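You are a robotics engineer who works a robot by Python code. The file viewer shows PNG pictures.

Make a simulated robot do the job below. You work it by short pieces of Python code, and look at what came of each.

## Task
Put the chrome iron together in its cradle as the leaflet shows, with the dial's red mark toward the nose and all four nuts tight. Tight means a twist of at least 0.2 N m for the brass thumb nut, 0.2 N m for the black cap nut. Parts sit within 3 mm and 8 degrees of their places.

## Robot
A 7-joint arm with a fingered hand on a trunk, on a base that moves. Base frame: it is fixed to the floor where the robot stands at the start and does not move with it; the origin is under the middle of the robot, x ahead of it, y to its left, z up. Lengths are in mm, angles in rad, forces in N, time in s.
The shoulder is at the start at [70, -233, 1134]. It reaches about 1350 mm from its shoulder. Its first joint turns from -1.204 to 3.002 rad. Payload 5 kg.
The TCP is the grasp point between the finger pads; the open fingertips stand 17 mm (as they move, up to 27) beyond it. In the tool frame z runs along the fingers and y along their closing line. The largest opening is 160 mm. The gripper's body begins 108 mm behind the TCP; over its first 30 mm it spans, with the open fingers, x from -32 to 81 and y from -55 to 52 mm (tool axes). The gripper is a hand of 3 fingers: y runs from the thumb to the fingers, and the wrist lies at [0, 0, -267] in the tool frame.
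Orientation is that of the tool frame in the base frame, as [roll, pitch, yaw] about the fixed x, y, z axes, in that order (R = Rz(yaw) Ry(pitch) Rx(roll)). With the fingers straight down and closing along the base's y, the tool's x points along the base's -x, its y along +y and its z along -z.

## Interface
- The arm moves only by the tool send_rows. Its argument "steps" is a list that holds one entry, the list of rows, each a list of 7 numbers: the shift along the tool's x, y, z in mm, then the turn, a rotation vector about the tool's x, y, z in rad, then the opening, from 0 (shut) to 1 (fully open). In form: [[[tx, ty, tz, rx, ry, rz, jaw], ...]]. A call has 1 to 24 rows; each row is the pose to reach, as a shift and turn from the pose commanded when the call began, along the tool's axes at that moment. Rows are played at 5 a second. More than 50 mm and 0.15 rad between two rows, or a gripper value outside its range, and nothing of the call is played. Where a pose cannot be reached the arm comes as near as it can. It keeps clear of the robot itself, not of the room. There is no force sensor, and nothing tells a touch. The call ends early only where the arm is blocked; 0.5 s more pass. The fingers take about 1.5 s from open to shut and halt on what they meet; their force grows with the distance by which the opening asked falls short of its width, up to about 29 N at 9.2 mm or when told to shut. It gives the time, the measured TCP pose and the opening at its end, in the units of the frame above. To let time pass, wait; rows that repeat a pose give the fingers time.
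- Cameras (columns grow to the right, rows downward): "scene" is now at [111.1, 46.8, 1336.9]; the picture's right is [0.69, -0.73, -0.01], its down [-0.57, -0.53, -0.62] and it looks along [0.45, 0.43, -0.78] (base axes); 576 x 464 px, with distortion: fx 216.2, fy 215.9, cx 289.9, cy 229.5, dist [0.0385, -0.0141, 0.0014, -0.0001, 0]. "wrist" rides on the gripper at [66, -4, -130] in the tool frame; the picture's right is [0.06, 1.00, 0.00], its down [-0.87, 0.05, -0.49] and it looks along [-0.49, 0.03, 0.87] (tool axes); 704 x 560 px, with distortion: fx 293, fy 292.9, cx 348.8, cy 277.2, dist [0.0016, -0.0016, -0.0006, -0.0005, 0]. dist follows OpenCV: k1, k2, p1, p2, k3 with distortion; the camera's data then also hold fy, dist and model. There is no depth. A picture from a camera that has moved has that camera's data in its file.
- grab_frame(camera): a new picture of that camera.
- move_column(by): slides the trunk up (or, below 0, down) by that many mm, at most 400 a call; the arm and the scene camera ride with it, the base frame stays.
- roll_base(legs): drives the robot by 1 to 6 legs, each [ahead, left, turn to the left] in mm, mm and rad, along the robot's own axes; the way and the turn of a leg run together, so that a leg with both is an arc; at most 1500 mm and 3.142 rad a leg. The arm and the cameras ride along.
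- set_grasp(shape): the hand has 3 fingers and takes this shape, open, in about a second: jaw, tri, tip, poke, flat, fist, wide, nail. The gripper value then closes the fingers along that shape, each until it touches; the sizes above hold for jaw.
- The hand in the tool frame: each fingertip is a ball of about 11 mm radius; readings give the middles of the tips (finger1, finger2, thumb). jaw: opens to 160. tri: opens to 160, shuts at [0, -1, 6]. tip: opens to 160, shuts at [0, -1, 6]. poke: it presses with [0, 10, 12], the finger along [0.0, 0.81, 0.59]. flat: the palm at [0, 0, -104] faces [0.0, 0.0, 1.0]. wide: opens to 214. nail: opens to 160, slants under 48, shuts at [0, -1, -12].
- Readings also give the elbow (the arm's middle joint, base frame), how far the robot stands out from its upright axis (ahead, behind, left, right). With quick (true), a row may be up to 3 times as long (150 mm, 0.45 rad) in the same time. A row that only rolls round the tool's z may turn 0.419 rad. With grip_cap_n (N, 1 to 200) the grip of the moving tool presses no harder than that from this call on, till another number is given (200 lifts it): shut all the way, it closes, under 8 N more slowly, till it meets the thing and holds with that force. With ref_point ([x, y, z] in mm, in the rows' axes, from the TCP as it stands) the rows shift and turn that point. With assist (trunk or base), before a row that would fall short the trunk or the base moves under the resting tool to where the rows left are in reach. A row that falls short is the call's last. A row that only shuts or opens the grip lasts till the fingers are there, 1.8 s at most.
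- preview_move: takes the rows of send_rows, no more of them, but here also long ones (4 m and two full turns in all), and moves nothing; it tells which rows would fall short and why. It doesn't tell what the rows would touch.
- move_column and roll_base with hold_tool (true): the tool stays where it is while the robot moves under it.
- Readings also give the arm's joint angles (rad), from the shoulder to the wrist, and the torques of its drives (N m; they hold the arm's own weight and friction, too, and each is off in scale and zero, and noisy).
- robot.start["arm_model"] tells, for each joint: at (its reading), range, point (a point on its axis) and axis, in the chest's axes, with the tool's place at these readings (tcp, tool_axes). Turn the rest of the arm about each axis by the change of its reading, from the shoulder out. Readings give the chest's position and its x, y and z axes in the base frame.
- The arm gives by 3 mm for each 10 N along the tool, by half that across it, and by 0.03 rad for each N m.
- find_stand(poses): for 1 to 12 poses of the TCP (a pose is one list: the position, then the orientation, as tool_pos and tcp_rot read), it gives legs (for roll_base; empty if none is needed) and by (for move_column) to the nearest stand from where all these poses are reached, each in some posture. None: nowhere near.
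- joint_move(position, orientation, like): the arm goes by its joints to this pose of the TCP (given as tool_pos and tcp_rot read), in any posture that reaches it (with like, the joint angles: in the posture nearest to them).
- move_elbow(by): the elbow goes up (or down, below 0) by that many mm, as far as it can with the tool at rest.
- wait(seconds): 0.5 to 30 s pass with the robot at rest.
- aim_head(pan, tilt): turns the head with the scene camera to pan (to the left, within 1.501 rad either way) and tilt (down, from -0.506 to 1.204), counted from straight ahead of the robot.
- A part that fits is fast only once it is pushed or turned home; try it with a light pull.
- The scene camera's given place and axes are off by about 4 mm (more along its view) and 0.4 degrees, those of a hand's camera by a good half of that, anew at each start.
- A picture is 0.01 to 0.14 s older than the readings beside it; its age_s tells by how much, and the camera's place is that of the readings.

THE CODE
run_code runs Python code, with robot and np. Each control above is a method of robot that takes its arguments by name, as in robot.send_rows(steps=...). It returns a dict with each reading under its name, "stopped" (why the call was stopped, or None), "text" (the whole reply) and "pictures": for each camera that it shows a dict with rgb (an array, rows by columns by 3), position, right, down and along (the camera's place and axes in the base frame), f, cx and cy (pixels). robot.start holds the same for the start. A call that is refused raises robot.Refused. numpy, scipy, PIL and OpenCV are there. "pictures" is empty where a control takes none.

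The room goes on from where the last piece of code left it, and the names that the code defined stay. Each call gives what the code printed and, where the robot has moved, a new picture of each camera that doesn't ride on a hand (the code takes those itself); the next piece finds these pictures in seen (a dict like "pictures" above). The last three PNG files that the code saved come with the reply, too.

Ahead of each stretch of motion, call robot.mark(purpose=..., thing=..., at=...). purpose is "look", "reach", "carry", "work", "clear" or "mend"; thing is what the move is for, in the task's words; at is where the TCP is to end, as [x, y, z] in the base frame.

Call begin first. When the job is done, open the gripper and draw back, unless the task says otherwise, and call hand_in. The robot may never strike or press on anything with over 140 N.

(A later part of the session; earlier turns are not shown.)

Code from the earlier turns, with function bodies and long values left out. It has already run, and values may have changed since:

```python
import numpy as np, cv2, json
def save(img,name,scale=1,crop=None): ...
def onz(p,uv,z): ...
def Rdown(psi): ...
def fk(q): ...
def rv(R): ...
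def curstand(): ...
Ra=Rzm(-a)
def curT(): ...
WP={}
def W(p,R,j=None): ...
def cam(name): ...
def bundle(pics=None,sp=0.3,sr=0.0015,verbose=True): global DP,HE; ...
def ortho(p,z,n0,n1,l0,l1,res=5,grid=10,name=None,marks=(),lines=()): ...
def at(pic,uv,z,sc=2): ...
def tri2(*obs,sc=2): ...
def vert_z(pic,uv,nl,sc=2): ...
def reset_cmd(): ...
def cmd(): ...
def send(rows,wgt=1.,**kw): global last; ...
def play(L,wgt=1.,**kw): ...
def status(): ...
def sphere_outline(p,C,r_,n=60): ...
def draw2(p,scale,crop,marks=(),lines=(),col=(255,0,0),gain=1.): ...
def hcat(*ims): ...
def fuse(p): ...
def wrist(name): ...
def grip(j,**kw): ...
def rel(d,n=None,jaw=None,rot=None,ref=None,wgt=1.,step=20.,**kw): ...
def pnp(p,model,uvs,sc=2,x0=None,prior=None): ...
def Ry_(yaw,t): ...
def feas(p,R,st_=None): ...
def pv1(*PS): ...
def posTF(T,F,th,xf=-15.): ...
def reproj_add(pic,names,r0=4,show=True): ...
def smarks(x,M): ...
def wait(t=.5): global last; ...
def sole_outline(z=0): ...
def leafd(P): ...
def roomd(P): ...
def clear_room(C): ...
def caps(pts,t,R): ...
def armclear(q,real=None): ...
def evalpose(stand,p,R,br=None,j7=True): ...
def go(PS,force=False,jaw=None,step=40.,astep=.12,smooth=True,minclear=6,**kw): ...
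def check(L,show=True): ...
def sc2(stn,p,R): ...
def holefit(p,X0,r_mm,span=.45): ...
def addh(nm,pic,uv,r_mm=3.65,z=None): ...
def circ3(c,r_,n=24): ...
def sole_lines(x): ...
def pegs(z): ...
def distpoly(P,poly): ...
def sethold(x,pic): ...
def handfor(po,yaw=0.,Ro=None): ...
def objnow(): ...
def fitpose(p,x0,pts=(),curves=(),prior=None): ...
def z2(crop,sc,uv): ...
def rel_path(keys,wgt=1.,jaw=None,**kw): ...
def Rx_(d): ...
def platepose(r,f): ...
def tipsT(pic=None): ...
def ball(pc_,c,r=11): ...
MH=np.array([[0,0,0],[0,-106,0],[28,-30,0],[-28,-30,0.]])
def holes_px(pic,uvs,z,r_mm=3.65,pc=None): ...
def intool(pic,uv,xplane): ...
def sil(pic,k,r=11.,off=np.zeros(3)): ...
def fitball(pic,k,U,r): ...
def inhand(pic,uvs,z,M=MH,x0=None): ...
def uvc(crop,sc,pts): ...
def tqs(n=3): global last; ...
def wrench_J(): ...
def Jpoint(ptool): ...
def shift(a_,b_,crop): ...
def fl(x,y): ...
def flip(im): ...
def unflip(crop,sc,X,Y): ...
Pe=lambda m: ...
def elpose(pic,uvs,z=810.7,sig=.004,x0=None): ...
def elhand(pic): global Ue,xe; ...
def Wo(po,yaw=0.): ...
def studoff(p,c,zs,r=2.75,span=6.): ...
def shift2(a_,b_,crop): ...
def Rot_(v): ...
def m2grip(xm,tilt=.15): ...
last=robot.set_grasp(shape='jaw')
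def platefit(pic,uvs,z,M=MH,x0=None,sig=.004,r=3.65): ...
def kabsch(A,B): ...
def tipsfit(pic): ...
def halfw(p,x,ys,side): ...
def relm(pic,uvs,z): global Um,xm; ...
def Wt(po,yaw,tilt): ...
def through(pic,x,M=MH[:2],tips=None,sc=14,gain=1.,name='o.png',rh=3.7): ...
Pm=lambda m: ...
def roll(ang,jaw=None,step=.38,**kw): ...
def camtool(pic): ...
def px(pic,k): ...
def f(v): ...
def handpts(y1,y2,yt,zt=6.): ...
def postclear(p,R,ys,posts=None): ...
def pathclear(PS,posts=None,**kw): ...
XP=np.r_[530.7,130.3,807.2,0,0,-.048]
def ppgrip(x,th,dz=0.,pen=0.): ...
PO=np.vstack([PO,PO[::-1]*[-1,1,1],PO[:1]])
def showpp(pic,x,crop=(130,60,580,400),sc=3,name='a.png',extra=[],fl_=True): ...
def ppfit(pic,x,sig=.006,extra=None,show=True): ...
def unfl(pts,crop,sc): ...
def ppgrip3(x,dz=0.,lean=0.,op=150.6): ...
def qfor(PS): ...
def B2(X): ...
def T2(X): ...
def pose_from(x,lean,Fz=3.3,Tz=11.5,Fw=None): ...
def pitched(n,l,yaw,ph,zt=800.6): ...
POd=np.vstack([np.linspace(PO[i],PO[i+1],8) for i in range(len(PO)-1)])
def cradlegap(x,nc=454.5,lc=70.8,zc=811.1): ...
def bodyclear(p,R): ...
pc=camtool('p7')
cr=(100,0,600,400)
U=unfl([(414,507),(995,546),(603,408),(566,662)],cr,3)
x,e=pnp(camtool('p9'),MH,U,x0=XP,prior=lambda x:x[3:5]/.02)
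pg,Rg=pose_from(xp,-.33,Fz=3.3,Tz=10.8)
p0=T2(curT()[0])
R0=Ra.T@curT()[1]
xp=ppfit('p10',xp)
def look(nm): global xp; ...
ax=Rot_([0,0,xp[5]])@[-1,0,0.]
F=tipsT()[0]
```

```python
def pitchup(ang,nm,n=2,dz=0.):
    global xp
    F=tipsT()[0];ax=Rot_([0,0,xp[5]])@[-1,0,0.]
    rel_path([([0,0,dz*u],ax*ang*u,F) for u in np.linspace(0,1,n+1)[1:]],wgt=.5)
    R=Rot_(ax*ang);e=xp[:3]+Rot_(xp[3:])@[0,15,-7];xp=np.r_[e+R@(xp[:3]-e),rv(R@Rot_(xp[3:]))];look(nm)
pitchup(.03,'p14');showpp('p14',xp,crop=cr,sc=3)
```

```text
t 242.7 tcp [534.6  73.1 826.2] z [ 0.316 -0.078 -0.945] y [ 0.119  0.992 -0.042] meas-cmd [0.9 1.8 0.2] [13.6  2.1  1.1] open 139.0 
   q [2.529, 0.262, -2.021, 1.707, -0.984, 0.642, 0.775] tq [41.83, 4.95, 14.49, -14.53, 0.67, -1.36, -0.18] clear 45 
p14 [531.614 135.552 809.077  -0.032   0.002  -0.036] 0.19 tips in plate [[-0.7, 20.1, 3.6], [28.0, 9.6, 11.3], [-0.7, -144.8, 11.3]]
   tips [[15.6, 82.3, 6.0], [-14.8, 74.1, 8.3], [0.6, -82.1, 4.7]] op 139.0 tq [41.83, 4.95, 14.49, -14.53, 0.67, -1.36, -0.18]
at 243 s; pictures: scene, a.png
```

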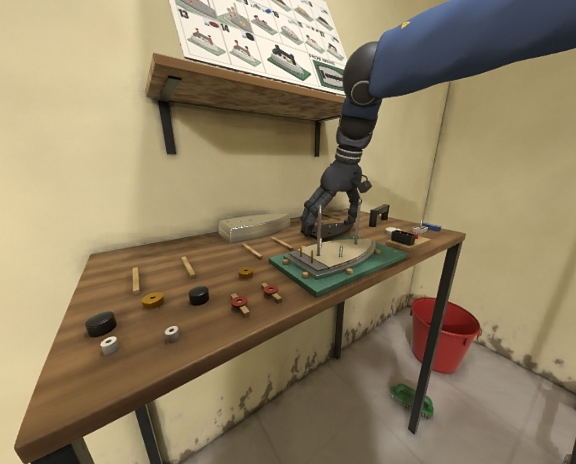

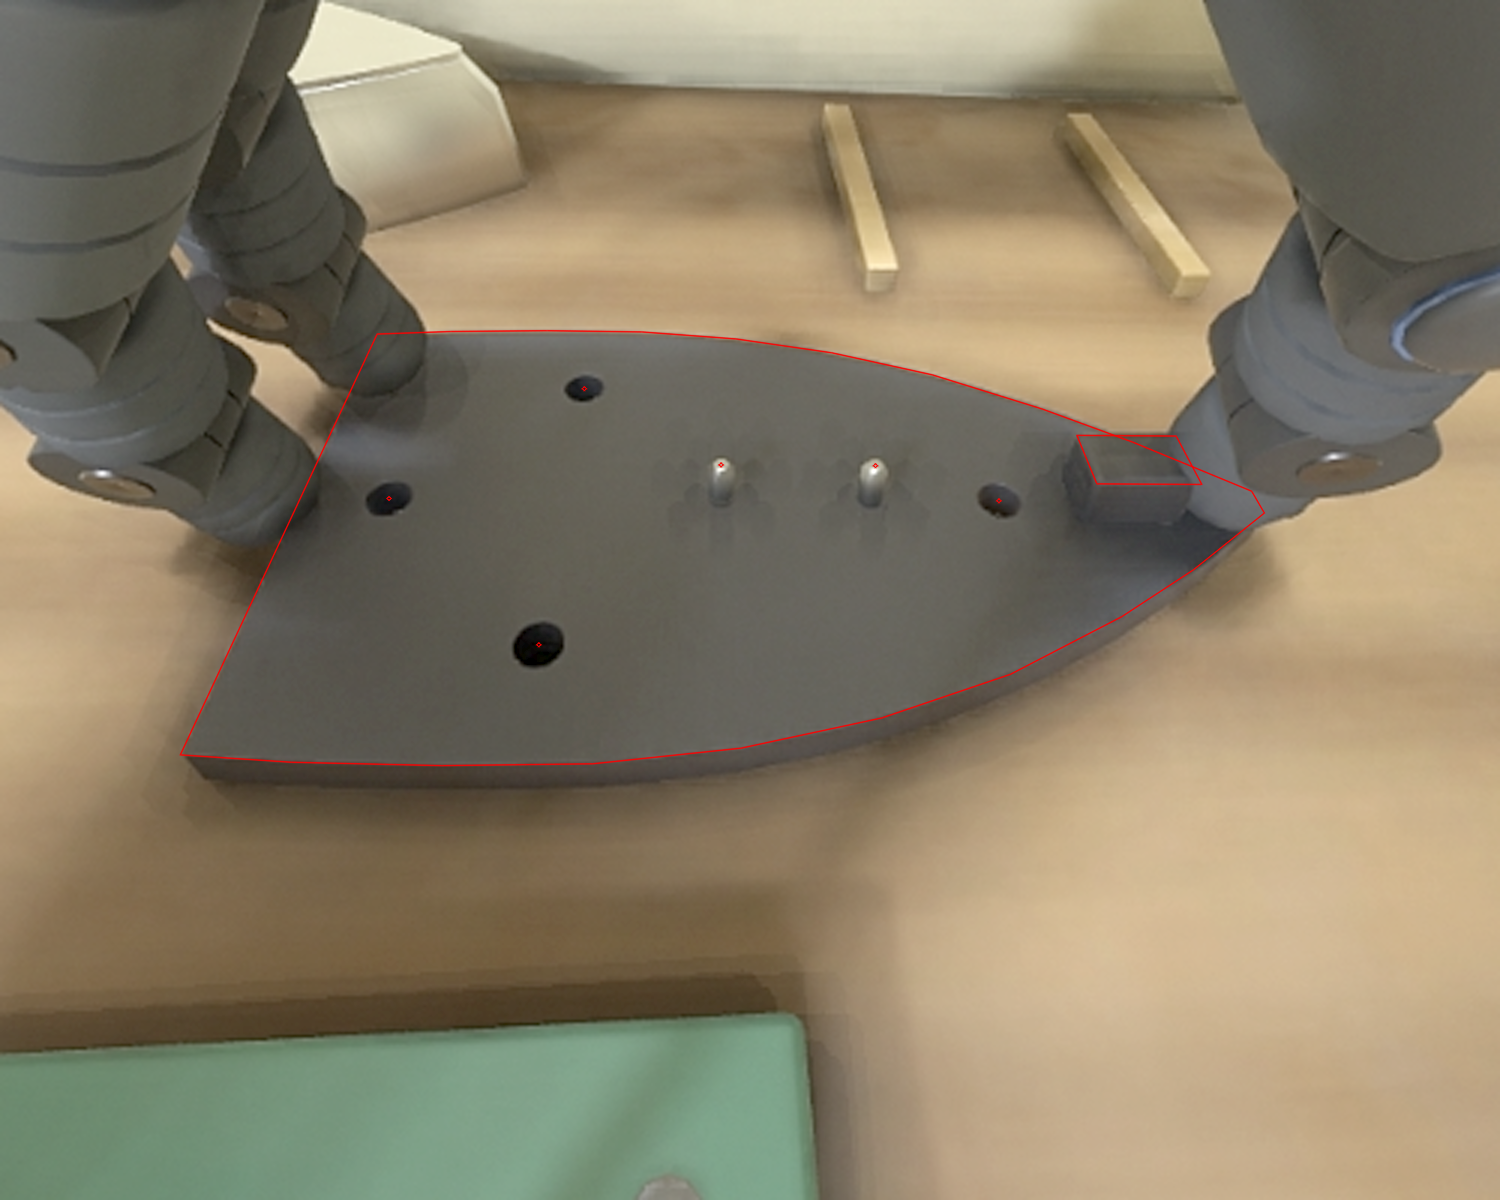

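```python
pc=camtool('p14');U=unfl([(801,1014),(2,1052)],cr,3);CC=[T2(onz(pc,(u+.5)/2-.5,811.5)) for u in U];print(CC)
off=CC[0][:2]-[454.5,70.8]
F0=tipsT()[0];yaw0=xp[5];ph0=-xp[3]
yawT=-.35;Ft=np.r_[np.array([508.5,120])+off+(Rot_([0,0,yawT])@[-.7,22,0])[:2],F0[2]-.7]
keys=[];chk=[]
p0=T2(curT()[0]);R0=Ra.T@curT()[1]
for u,ph in((.08,.08),(.25,.16),(.48,.23),(.72,.275),(.92,.28),(1,.27),(1,.22),(1,.16),(1,.12)):
    R=Rot_([0,0,yaw0+(yawT-yaw0)*u])@Rot_([-(ph-ph0),0,0])@Rot_([0,0,-yaw0]);d=(Ft-F0)*u
    keys.append((d,rv(R),F0));x=np.r_[F0+d+R@(xp[:3]-F0),rv(R@Rot_(xp[3:]))];ph_=F0+d+R@(p0-F0)
    print(u,ph,cradlegap(x,CC[0][0],CC[0][1],811.5),bodyclear(ph_,R@R0),postclear(ph_,R@R0,(82,73,82))['front'],round(armclear(qfor([W(ph_,R@R0)])[-1])[0]))
xpred=x
```

```text
[array([455.312,  71.916, 811.5  ]), array([455.644, 155.659, 811.5  ])]
0.08 0.08 (np.float64(26.4), np.float64(-26.4)) [45.7, 134.4] (46.8, 56) 46
0.25 0.16 (np.float64(20.6), np.float64(-20.4)) [35.0, 123.6] (35.7, 56) 46
0.48 0.23 (np.float64(13.7), np.float64(-11.6)) [26.6, 112.0] (25.6, 56) 47
0.72 0.275 (np.float64(8.5), np.float64(-2.6)) [23.5, 100.7] (18.8, 56) 47
0.92 0.28 (np.float64(4.7), np.float64(5.2)) [19.2, 95.2] (14.6, 56) 48
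1 0.27 (np.float64(3.0), np.float64(8.2)) [17.2, 94.4] (12.9, 56) 49
1 0.22 (np.float64(0.9), np.float64(8.4)) [17.5, 99.9] (12.3, 56) 53
1 0.16 (np.float64(0.0), np.float64(8.5)) [14.7, 106.4] (13.0, 56) 59
1 0.12 (np.float64(0.0), np.float64(8.6)) [14.3, 110.8] (14.3, 56) 63
at 243 s; pictures: none, as the robot has not moved
```

```python
rel_path(keys[:8],wgt=.3)
wrist('p15');print(last['fingertips'])
d,r_,_=keys[7];R=Rot_(r_);x=np.r_[F0+d+R@(xp[:3]-F0),rv(R@Rot_(xp[3:]))];showpp('p15',x,crop=cr,sc=3)
```

```text
t 244.7 tcp [492.9  63.9 839.3] z [ 0.242 -0.287 -0.927] y [ 0.422  0.891 -0.165] meas-cmd [-0.5  1.   3.6] [ 13.3 -10.3  -5.3] open 131.8 
   q [2.609, 0.222, -2.028, 1.77, -1.134, 0.564, 1.035] tq [30.7, 4.11, 8.85, -7.1, -0.73, 0.51, -0.56] clear 61 
[[14.4, 76.6, 6.1], [-14.6, 76.3, 5.9], [0.1, -77.5, 5.4]]
at 245 s; pictures: scene, a.png
```

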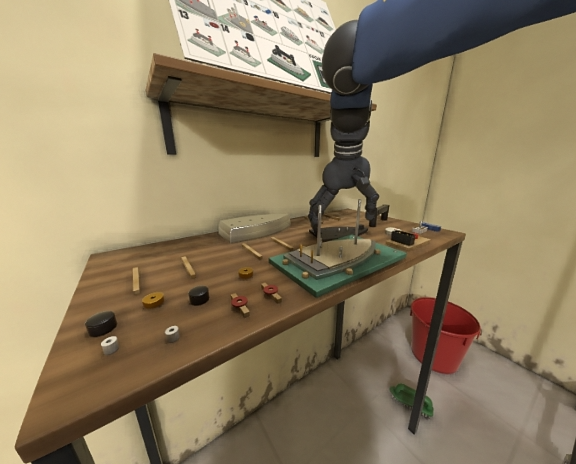

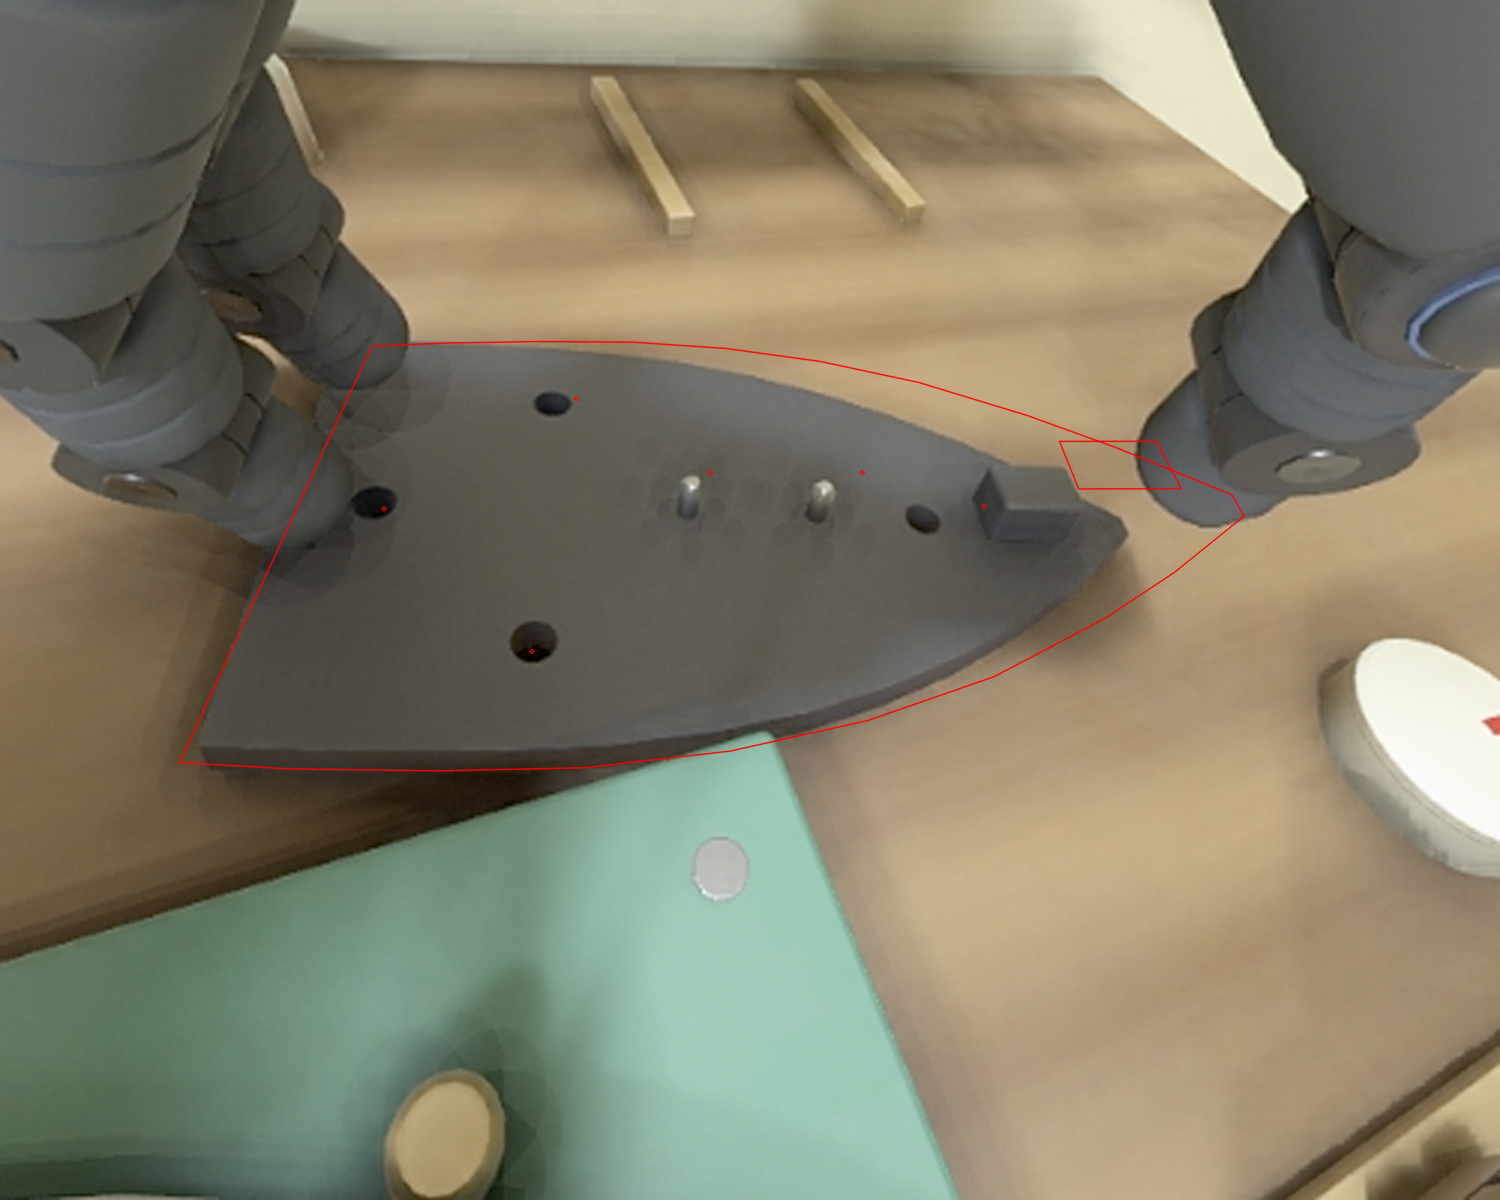

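```python
U=unfl([(374,502),(923,519),(552,404),(533,641)],cr,3)
x,e=pnp(camtool('p15'),MH,U,x0=np.r_[515,125,808,0,0,-.35],prior=lambda x:x[3:5]/.02);xp=ppfit('p15',x)
pc=camtool('p15');U=unfl([(770,731),(2,962),(958,1198)],cr,3);CC=[T2(onz(pc,(u+.5)/2-.5,xp[2]+3)) for u in U];print(np.round(CC,1))
print('COM',T2(smarks(xp,[[0,-55,0]])).round(1))
i1=ortho(pc,xp[2]-7,370,600,-110,170,4,lines=[T2(smarks(xp,PO))[:,:2]]);save(i1,'a.png')
save(flip(WP['p15']['rgb']),'b.png',2)
```

```text
p15 [515.003 124.094 806.917  -0.      0.001  -0.264] 0.06 tips in plate [[-3.8, 10.7, 9.2], [23.2, 7.3, 19.2], [-17.6, -140.3, 40.1]]
[[453.6  71.2 809.9]
 [453.9 167.6 809.9]
 [396.7  71.3 809.9]]
COM [[500.6  71.  806.9]]
at 245 s; pictures: a.png, b.png
```

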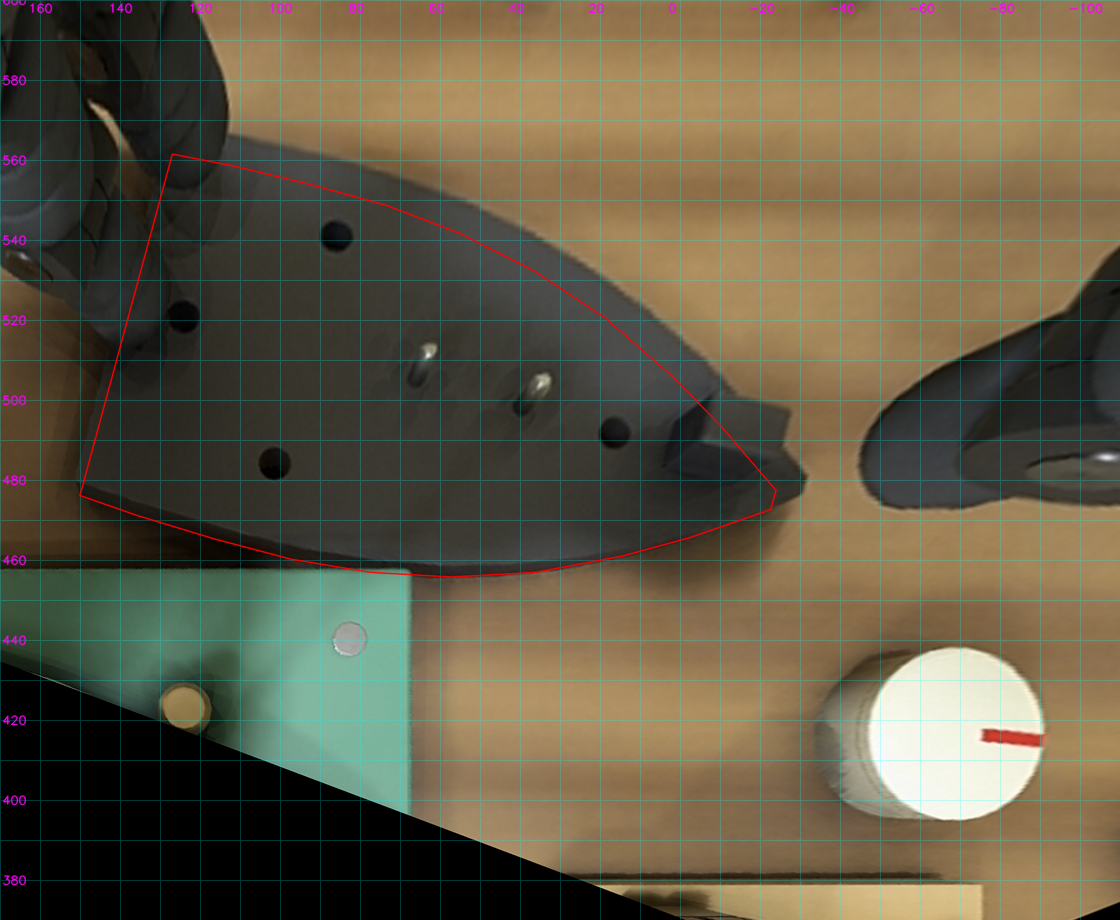

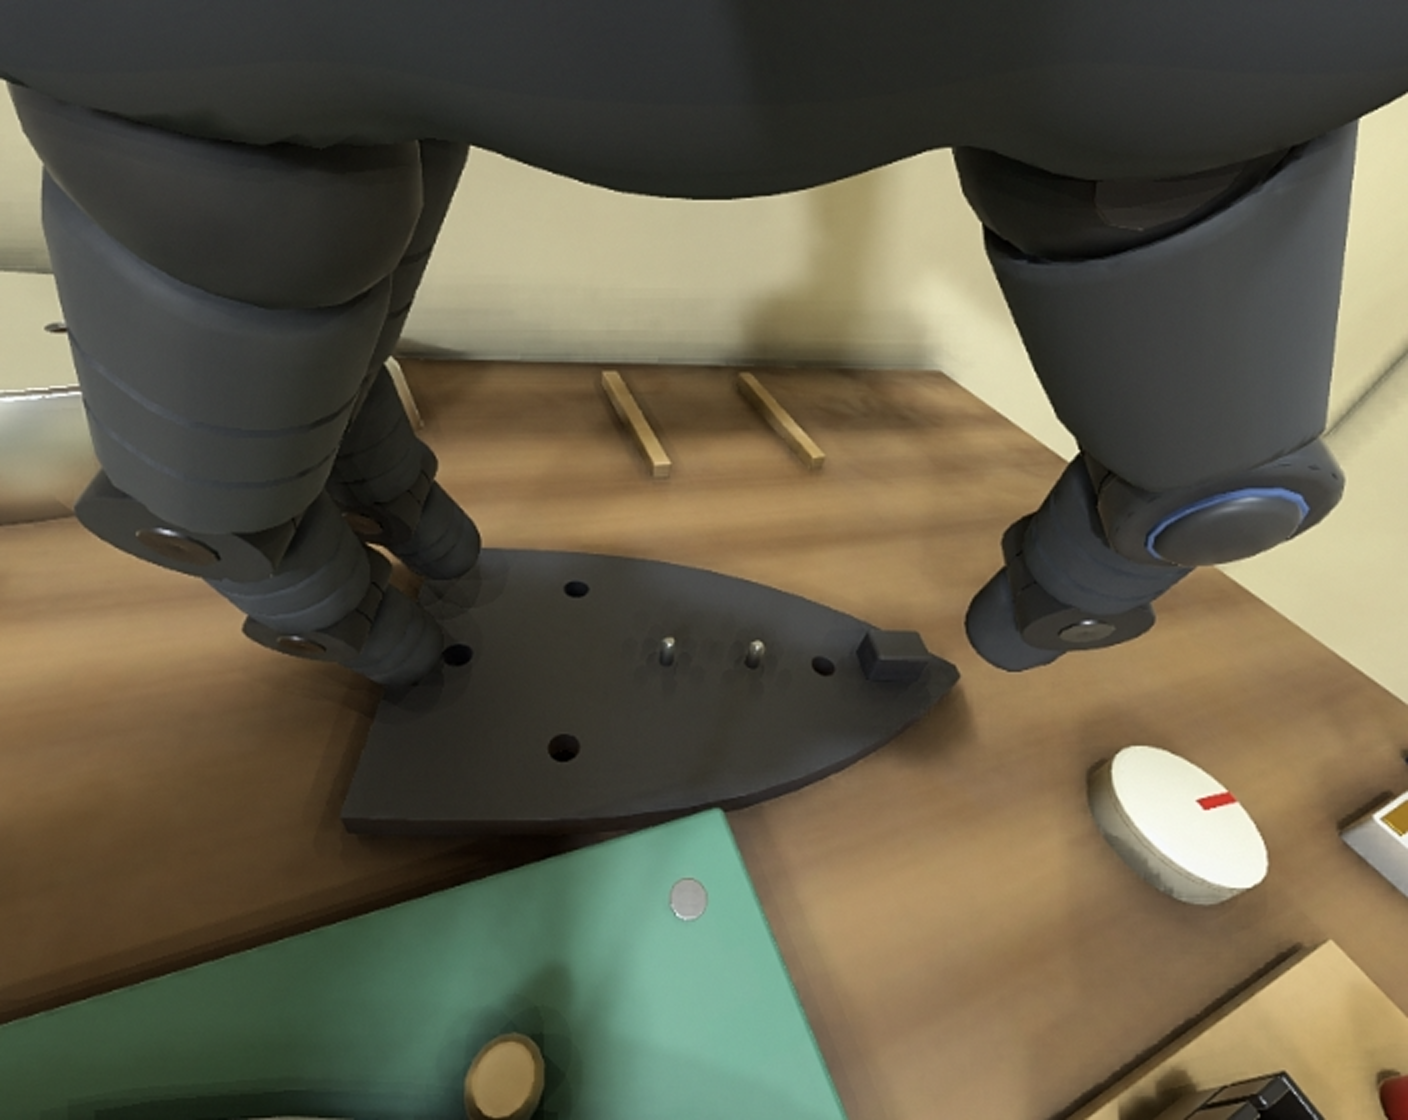

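```python
NC,LC=453.9,71.2;DI=np.array([414.5,-53.])
def gaps(x):
    O=T2(smarks(x,POd));g1=np.hypot(np.maximum(O[:,0]-NC,0),np.maximum(LC-O[:,1],0)).min();g2=np.hypot(*(O[:,:2]-DI).T).min()-20.5
    g3=np.hypot(O[:,0]-497,O[:,1]+73).min()-12;g4=O[:,0].min()-383
    T=T2(smarks(x,[[-52,-55,0]]))[0];g5=np.hypot(max(T[0]-NC,0),max(LC-T[1],0))-11
    return g1,g2,g3,g4,g5
for yaw in np.arange(-1.3,.21,.1):
    best=None
    for l in np.arange(-10,80,2.):
        for n in np.arange(465,515,1.):
            R=Rot_([0,0,yaw]);x=np.r_[np.array([n,l,807])-R@[0,-55,0],0,0,yaw];g=gaps(x)
            if g[0]>.5 and g[1]>4 and g[2]>4 and g[3]>4 and g[4]>1:
                if best is None or n<best[0] or (n==best[0]):best=(n,l,np.round(g,1))
                break
    print(round(yaw,2),best)
```

```text
-1.3 (np.float64(482.0), np.float64(36.0), array([ 1. , 29.9, 54. ,  4.3,  3.2]))
-1.2 (np.float64(483.0), np.float64(16.0), array([18.3,  5.5, 34.2,  8.1,  1.3]))
-1.1 (np.float64(489.0), np.float64(20.0), array([18. ,  4.3, 36. , 17.9,  1.5]))
-1.0 (np.float64(494.0), np.float64(48.0), array([ 1.3, 25.6, 60.5, 27.5,  1. ]))
-0.9 (np.float64(499.0), np.float64(56.0), array([ 0.9, 26.9, 64.2, 38. ,  1.8]))
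-0.8 (np.float64(503.0), np.float64(66.0), array([ 0.8, 32.7, 68.8, 48.2,  1.9]))
-0.7 (np.float64(503.0), np.float64(30.0), array([19.7,  5.2, 30.3, 55.2,  1.1]))
-0.6 (np.float64(496.0), np.float64(2.0), array([28. ,  4. ,  4.3, 55.8, 28.8]))
-0.5 (np.float64(488.0), np.float64(34.0), array([ 2.4,  4.1, 31.4, 53.4,  1.3]))
-0.4 (np.float64(484.0), np.float64(22.0), array([ 1.5,  5.4, 19. , 53.1, 18. ]))
-0.3 (np.float64(483.0), np.float64(10.0), array([ 0.7,  7.6,  5.8, 54.8, 34.8]))
-0.2 (np.float64(492.0), np.float64(26.0), array([ 0.7, 25.5,  5.4, 65.1, 23.9]))
-0.1 (np.float64(498.0), np.float64(48.0), array([ 0.6, 44.5, 12.5, 70.9,  7. ]))
0.0 (np.float64(492.0), np.float64(-10.0), array([11.2, 21.1,  4.8, 63.1, 70.2]))
0.1 (np.float64(486.0), np.float64(-10.0), array([14.7, 16.9,  4.7, 52. , 75.4]))
0.2 (np.float64(480.0), np.float64(-10.0), array([15.1, 12.8,  4.5, 39.8, 80.5]))
at 245 s; pictures: none, as the robot has not moved
```

```python
yawT=-.37;xT=np.r_[np.array([485.5,20,xp[2]])-Rot_([0,0,yawT])@[0,-55,0],0,0,yawT];print(xT,np.round(gaps(xT),1))
for u in np.linspace(0,1,6):print(np.round(gaps(xp+(xT-xp)*u),1))
pg,Rg=pose_from(xp,-.33,Fz=4.3,Tz=13.);p0=T2(curT()[0]);R0=Ra.T@curT()[1]
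robot.mark(purpose='mend',thing='black pressure plate',at=B2(pose_from(xT,-.33)[0]).tolist())
go([W(p0+[0,0,7],R0,.95),W(pg+[0,0,14],Rg,1.),W(pg+[0,0,7],Rg,1.),W(pg+[0,0,1],Rg,1.)],step=8,grip_cap_n=200)
wrist('p16');xp=ppfit('p16',xp);xp=ppfit('p16',xp);showpp('p16',xp,crop=cr,sc=2)
```

```text
[505.389  71.278 806.917   0.      0.     -0.37 ] [ 2.5  8.3 15.  55.5 21.4]
[  2.8  45.2  40.8  72.9 -11. ]
[  0.8  36.6  34.4  69.6 -11. ]
[ 0.3 28.9 29.6 66.3 -6. ]
[ 0.  21.6 24.8 62.8  3.1]
[ 0.8 14.7 19.9 59.1 12.3]
[ 2.5  8.3 15.  55.5 21.4]
rows 6 err 0.0 clear min 59 end 70 q end [ 2.54  0.3  -2.    1.76 -1.05  0.6   0.98] | every row is in reach
t 246.4 tcp [505.4  64.2 821.9] z [ 0.298 -0.126 -0.946] y [ 0.333  0.943 -0.02 ] meas-cmd [0.5 1.  1.3] [ 8.  -4.8 -0.2] open 159.6 
   q [2.539, 0.293, -2.007, 1.761, -1.042, 0.604, 0.981] tq [37.92, 1.1, 13.45, -10.5, 0.49, 0.13, -0.17] clear 68 
p16 [516.333 124.171 807.649   0.      0.     -0.264] 0.07 tips in plate [[0.2, 31.0, 1.6], [27.5, 28.3, 11.5], [-0.2, -153.9, 12.3]]
p16 [516.338 124.181 807.635   0.      0.001  -0.265] 0.06 tips in plate [[0.2, 31.0, 1.6], [27.5, 28.3, 11.5], [-0.1, -154.0, 12.3]]
at 246 s; pictures: scene, a.png
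```

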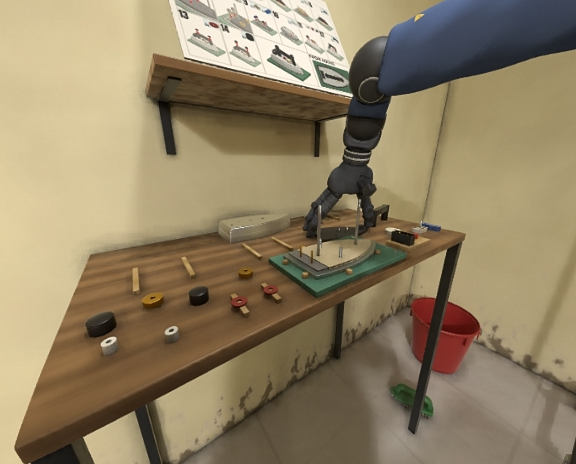

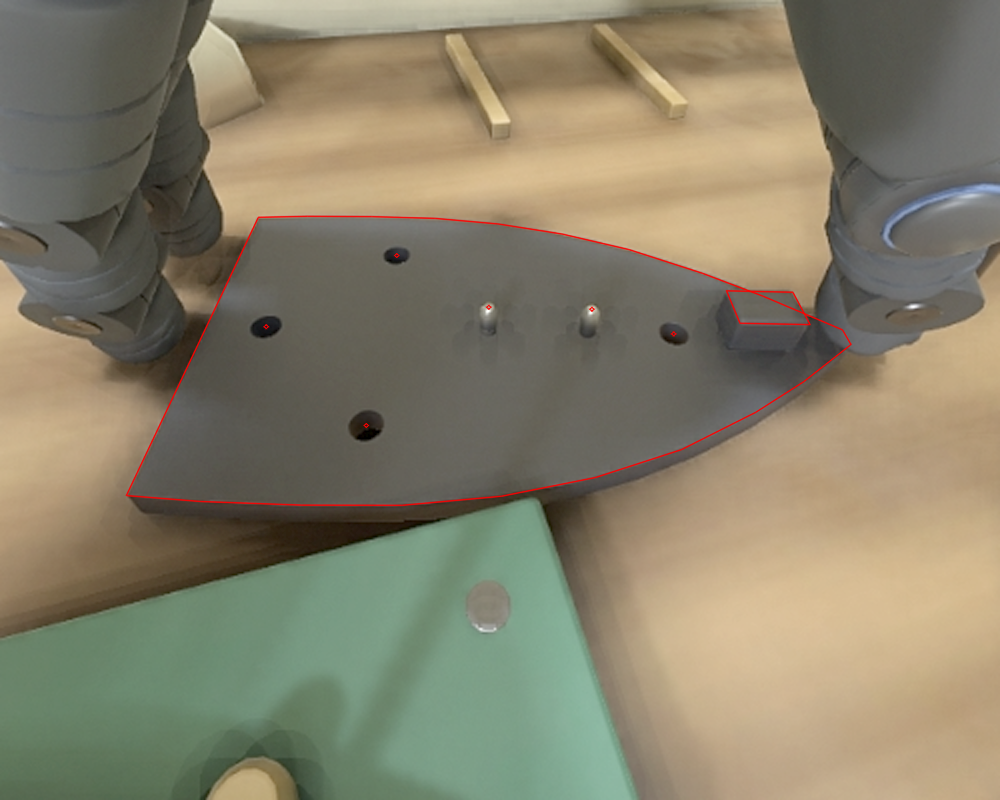

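```python
dfr=xp[:3]-np.array([515.0,124.1,806.9])*1.
rel_path([([0,0,2.6],None,None,.97)])
grip(.9,grip_cap_n=5);wrist('p17');xp=ppfit('p17',xp)
xT2=xT.copy();xT2[:2]+=dfr[:2];c0=xp[:3].copy();keys=[]
for u in(.06,.2,.4,.6,.8,.94,1):
    d=(xT2[:3]-c0)*u*[1,1,0]+np.array([2.5*np.sin(np.pi*u),0,0]);keys.append((d,[0,0,(yawT-xp[5])*u],c0))
rel_path(keys,wgt=.3,grip_cap_n=5)
wrist('p18');x=xT2.copy();x[2]=xp[2];print(last['fingertips']);showpp('p18',x,crop=cr,sc=3)
```

```text
t 247.1 tcp [504.1  62.8 825.8] z [ 0.297 -0.129 -0.946] y [ 0.336  0.942 -0.023] meas-cmd [-0.7 -0.4  2.5] [ 5.  -3.8 -2.8] open 158.6 
   q [2.541, 0.291, -2.009, 1.756, -1.045, 0.607, 0.976] tq [37.84, 1.61, 13.5, -9.64, 0.47, -0.14, -0.07] clear 67 
opening 154.3 tips [[15.3, 86.9, 7.4], [-15.3, 82.1, 7.9], [-0.1, -84.0, 7.1]]
p17 [515.172 125.823 809.35    0.002   0.001  -0.26 ] 0.1 tips in plate [[0.2, 23.9, 2.3], [28.9, 17.1, 11.8], [1.6, -147.4, 11.3]]
t 249.7 tcp [489.3   9.9 823.2] z [ 0.279 -0.163 -0.946] y [ 0.431  0.902 -0.028] meas-cmd [-0.3 -0.5 -0.3] [ 0.5 -1.3  3.9] open 145.7 
   q [2.543, 0.312, -2.063, 1.723, -1.073, 0.599, 0.984] tq [40.22, 2.85, 13.06, -12.25, -0.37, -1.14, -0.11] clear 75 
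[[14.0, 88.4, 5.1], [-15.0, 79.6, 8.4], [0.0, -81.4, 5.8]]
at 250 s; pictures: scene, a.png
```

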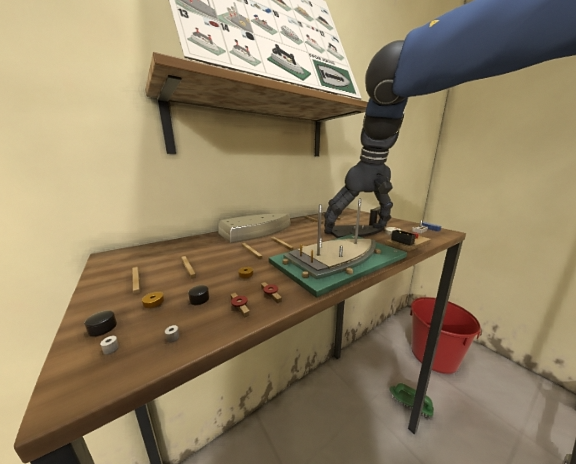

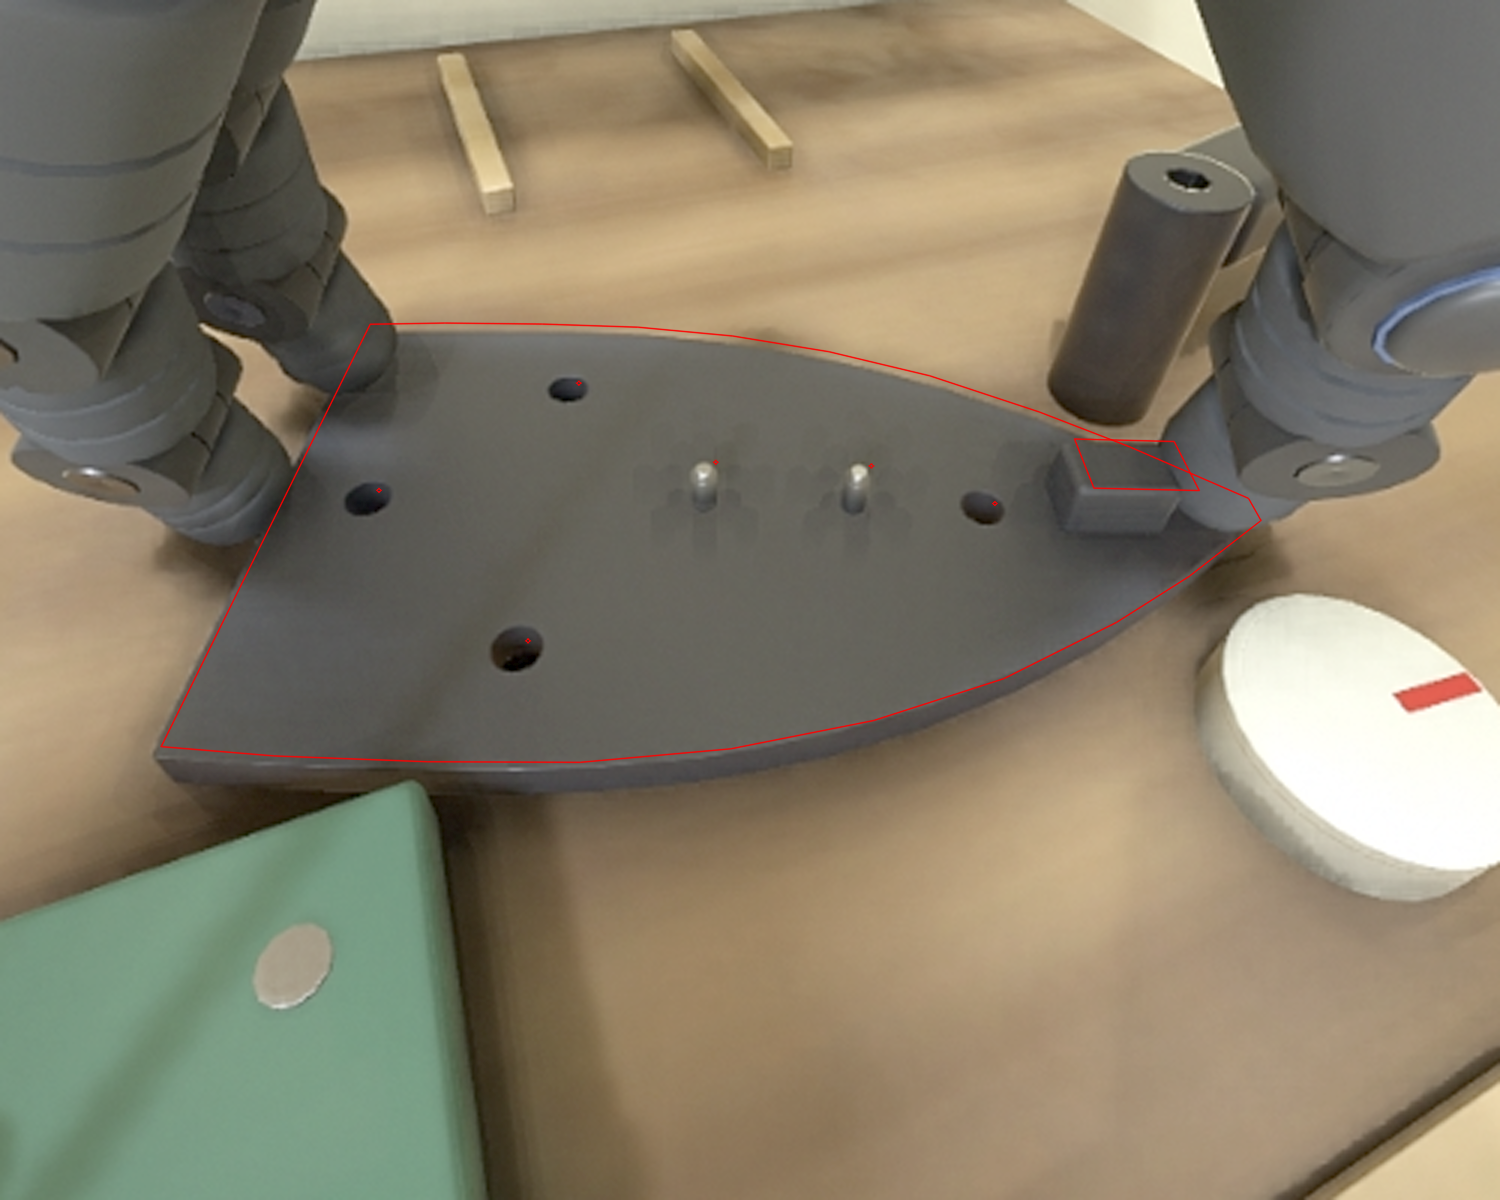

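```python
U=unfl([(368,498),(982,508),(568,390),(517,649)],cr,3)
x,e=pnp(camtool('p18'),MH,U,x0=xT2,prior=lambda x:x[3:5]/.02);xp=ppfit('p18',x);print('COM',T2(smarks(xp,[[0,-54.5,0]])).round(1))
def cross(x,dz=0.,dyaw=-.04,dx=2.2):
    R=Rot_(x[3:]);return x[:3]+R@[dx,-54.5,16.7+dz],R@Rot_([0,0,dyaw])@Rdown(0)
pg,Rg=cross(xp);print(pg,feas(pg,Rg))
p0=T2(curT()[0]);R0=Ra.T@curT()[1]
lean=lambda R,t:Rot_([0,-t,0])@R
PS=[W(p0+[0,0,10],R0,1.),W([484,14,852],lean(Rdown(.55),.2),.8),W(pg+[-5,0,16],lean(Rg,.05),.46)]
L=pathclear(PS,astep=.14)
for dd,t in(([0,0,0],0),([-4,0,8],.02),([-10,0,20],.03)):
    q=qfor(PS+[W(pg+dd,lean(Rg,t))])[-1];print(round(armclear(q)[0],1),q.round(2))
```

```text
p18 [506.698  73.404 808.033   0.      0.     -0.362] 0.07 tips in plate [[2.0, 23.2, 3.4], [29.7, 12.2, 9.8], [1.3, -146.9, 12.0]]
COM [[487.4  22.4 808. ]]
[489.431  21.661 824.722] n18 best 0.12 q[ 2.65  0.04 -2.44  1.52 -0.86  1.12  2.46] room 6 self 81
{'hpost1': (27.9, 36, 0)}
rows 13 err 0.0 clear min 11 end 11 q end [ 2.44  0.19 -1.99  1.43 -1.46  0.86  2.18] | every row is in reach
-5.6 [ 2.44  0.14 -2.05  1.41 -1.46  0.9   2.15]
3.3 [ 2.45  0.17 -2.03  1.42 -1.46  0.89  2.16]
10.4 [ 2.47  0.18 -2.03  1.43 -1.46  0.9   2.16]
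at 250 s; pictures: scene
```

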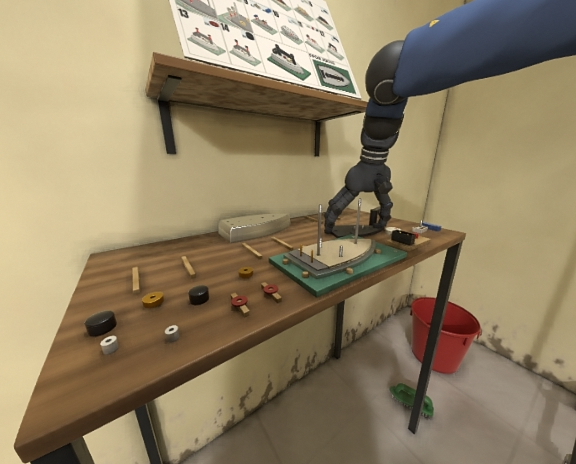

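```python
robot.mark(purpose='reach',thing='black pressure plate',at=B2(pg).tolist())
PS=[W(p0+[0,0,10],R0,1.),W([484,14,852],lean(Rdown(.55),.22),.8),W(pg+[-5,0,16],lean(Rg,.08),.46)]
go(PS,astep=.14,grip_cap_n=200)
wrist('p19');xp=ppfit('p19',xp);xp=ppfit('p19',xp);showpp('p19',xp,crop=(170,60,530,440),sc=3,fl_=False)
Q,m,cr_,cs,E=evalpose(curstand(),pg,lean(Rg,.015),0)
for q_,m_,c_,s_,e_ in zip(Q,m,cr_,cs,E):print(q_.round(2),round(m_,2),round(c_,1),round(s_),e_.round())
print(T2(last['elbow']))
```

```text
rows 13 err 0.0 clear min 20 end 20 q end [ 2.43  0.22 -1.95  1.46 -1.45  0.82  2.21] | every row is in reach
t 252.8 tcp [485.2  20.9 841. ] z [ 0.076 -0.006 -0.997] y [ 0.915 -0.398  0.072] meas-cmd [ 0.5 -1.2  0. ] [-4.7  2.9 -3.8] open 72.8 
   q [2.529, 0.188, -2.119, 1.504, -1.251, 0.92, 2.307] tq [45.08, 6.85, 12.15, -12.7, 0.27, -0.24, -0.09] clear 19 
p19 [507.83   72.383 808.399   0.001   0.     -0.363] 0.09 tips in plate [[44.8, -43.4, 30.4], [43.7, -73.2, 29.3], [-50.2, -53.3, 24.4]]
p19 [507.847  72.361 808.313   0.      0.     -0.364] 0.08 tips in plate [[44.8, -43.4, 30.4], [43.7, -73.2, 29.3], [-50.2, -53.3, 24.5]]
[ 2.43  0.17 -2.03  1.43 -1.45  0.87  2.17] 0.02 0.6 97 [  46.   70. 1151.]
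[ 2.47  0.16 -2.09  1.44 -1.38  0.91  2.2 ] 0.09 1.8 95 [  43.   84. 1164.]
[ 2.49  0.15 -2.14  1.46 -1.32  0.94  2.23] 0.14 2.9 93 [  41.   95. 1173.]
[ 2.52  0.14 -2.18  1.47 -1.26  0.97  2.25] 0.2 4.1 92 [  40.  106. 1181.]
[ 2.54  0.13 -2.22  1.48 -1.21  0.99  2.28] 0.26 5.2 90 [  38.  117. 1188.]
[ 2.56  0.12 -2.25  1.49 -1.16  1.01  2.3 ] 0.31 6.0 89 [  38.  126. 1194.]
[ 2.58  0.11 -2.28  1.49 -1.11  1.03  2.33] 0.28 6.7 88 [  37.  134. 1199.]
[ 2.59  0.1  -2.31  1.5  -1.06  1.04  2.36] 0.26 7.4 87 [  37.  142. 1204.]
[ 2.61  0.09 -2.34  1.51 -1.01  1.06  2.38] 0.23 8.0 86 [  36.  150. 1209.]
[ 2.62  0.08 -2.36  1.52 -0.97  1.07  2.41] 0.2 8.4 85 [  36.  157. 1213.]
[ 2.64  0.07 -2.39  1.52 -0.92  1.08  2.43] 0.18 8.7 85 [  36.  165. 1217.]
[ 2.65  0.06 -2.41  1.53 -0.87  1.1   2.46] 0.15 9.1 84 [  36.  172. 1220.]
[ 2.66  0.05 -2.44  1.54 -0.83  1.11  2.49] 0.13 9.3 83 [  36.  178. 1223.]
[ 2.67  0.04 -2.46  1.54 -0.79  1.11  2.51] 0.11 9.3 82 [  36.  185. 1226.]
[ 2.68  0.04 -2.48  1.55 -0.74  1.12  2.54] 0.09 9.3 82 [  37.  191. 1229.]
[ 2.69  0.03 -2.5   1.55 -0.7   1.13  2.57] 0.07 9.3 81 [  37.  197. 1231.]
[ 2.7   0.02 -2.52  1.55 -0.65  1.13  2.59] 0.05 9.3 80 [  38.  203. 1233.]
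[ 2.71  0.01 -2.54  1.56 -0.61  1.14  2.62] 0.03 9.3 80 [  39.  208. 1235.]
[ 2.72  0.   -2.56  1.56 -0.57  1.15  2.64] 0.01 9.3 77 [  40.  214. 1237.]
[  10.415   93.652 1183.4  ]
at 253 s; pictures: scene, a.png
```

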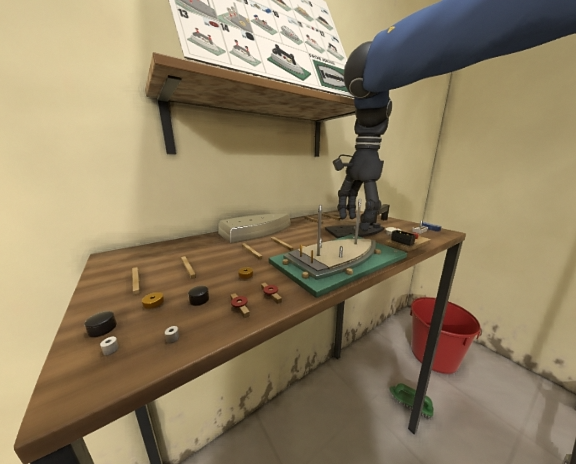

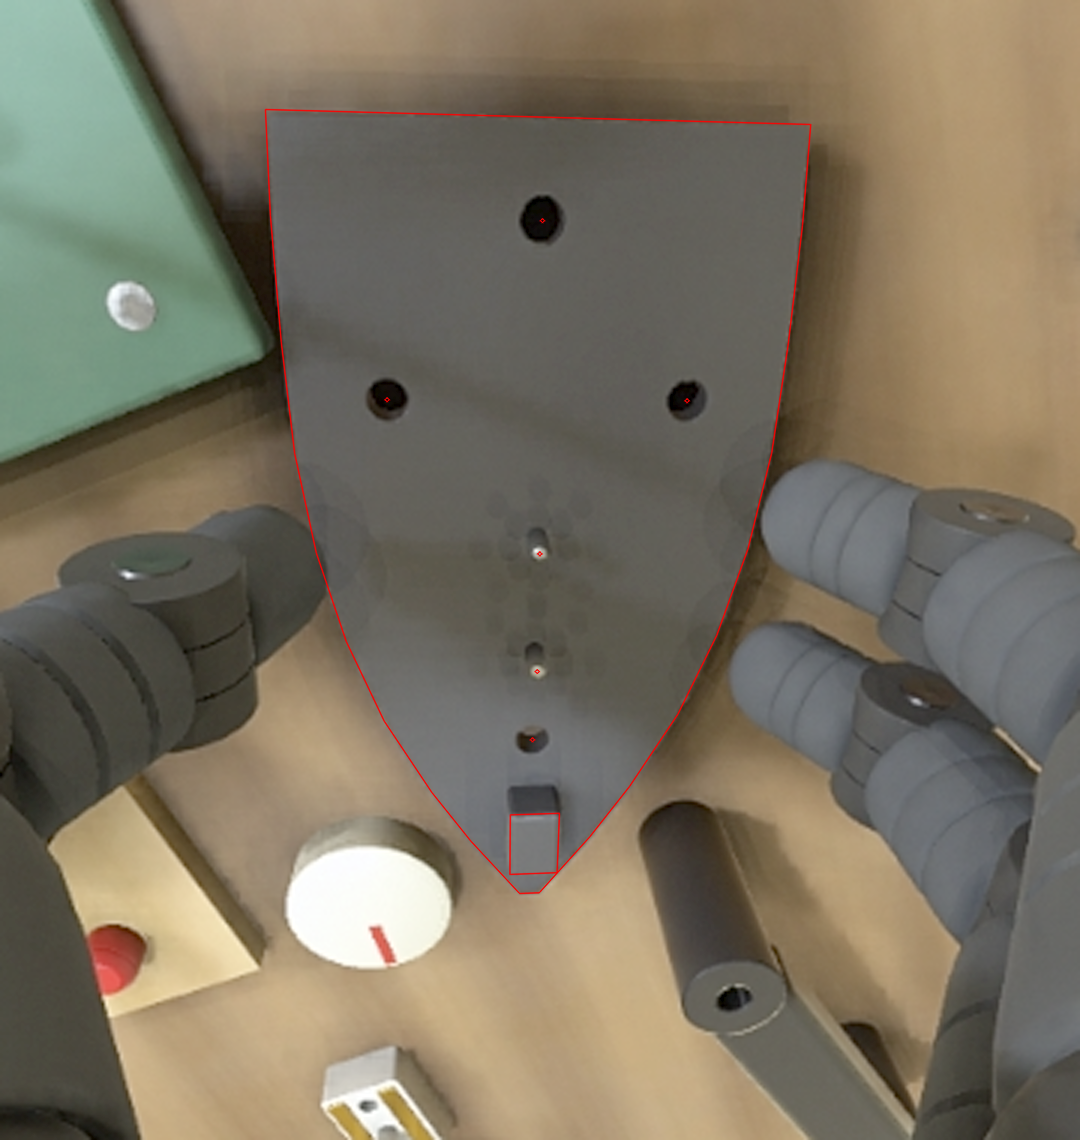

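```python
last=robot.move_elbow(by=28);reset_cmd();status()
def tipspose(x,P,tips=None):
    Tl=np.array(last['fingertips'] if tips is None else tips);X=x[:3]+np.array(P,float)@Rot_(x[3:]).T;cT=Tl.mean(0);cX=X.mean(0);U_,S_,V_=np.linalg.svd((X-cX).T@(Tl-cT));Rh=U_@np.diag([1,1,np.linalg.det(U_@V_)])@V_
    return cX-Rh@cT,Rh
wrist('p20');xp=ppfit('p20',xp)
pg,Rg=tipspose(xp,[[48.8,-40,11.6],[47.6,-70,11.6],[-46.2,-52.5,12.3]]);print(pg,Rg[:,2])
go([W(pg+[-1,0,6],lean(Rg,.02)),W(pg,Rg)],step=6,minclear=2)
wrist('p21');xp=ppfit('p21',xp);showpp('p21',xp,crop=(200,100,500,400),sc=3,fl_=False)
```

```text
t 253.6 tcp [485.3  21.2 841.2] z [ 0.073 -0.004 -0.997] y [ 0.916 -0.395  0.069] meas-cmd [0. 0. 0.] [0. 0. 0.] open 72.9 
   q [2.602, 0.152, -2.243, 1.532, -1.077, 0.991, 2.388] tq [41.4, 7.45, 10.51, -12.62, 0.24, -0.09, -0.03] clear 19 
p20 [508.053  72.049 808.407   0.002   0.     -0.364] 0.13 tips in plate [[44.4, -42.7, 30.5], [43.4, -72.5, 29.4], [-50.5, -52.9, 24.8]]
[490.242  21.17  825.776] [ 0.002 -0.013 -1.   ]
rows 4 err 0.0 clear min 3 end 3 q end [ 2.6   0.08 -2.29  1.5  -1.1   1.04  2.33] | every row is in reach
t 254.7 tcp [489.9  21.6 825.5] z [ 0.011 -0.013 -1.   ] y [ 0.927 -0.374  0.015] meas-cmd [-0.2  0.2 -0.1] [ 0.1 -4.4  1.1] open 72.9 
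   q [2.573, 0.101, -2.251, 1.489, -1.154, 1.014, 2.297] tq [44.3, 7.81, 10.92, -13.42, -0.02, -0.03, -0.03] clear 4 
p21 [507.233  72.821 807.952  -0.001  -0.001  -0.364] 0.09 tips in plate [[49.1, -40.3, 12.0], [48.7, -70.1, 11.8], [-45.8, -52.7, 12.0]]
at 255 s; pictures: scene, a.png
```

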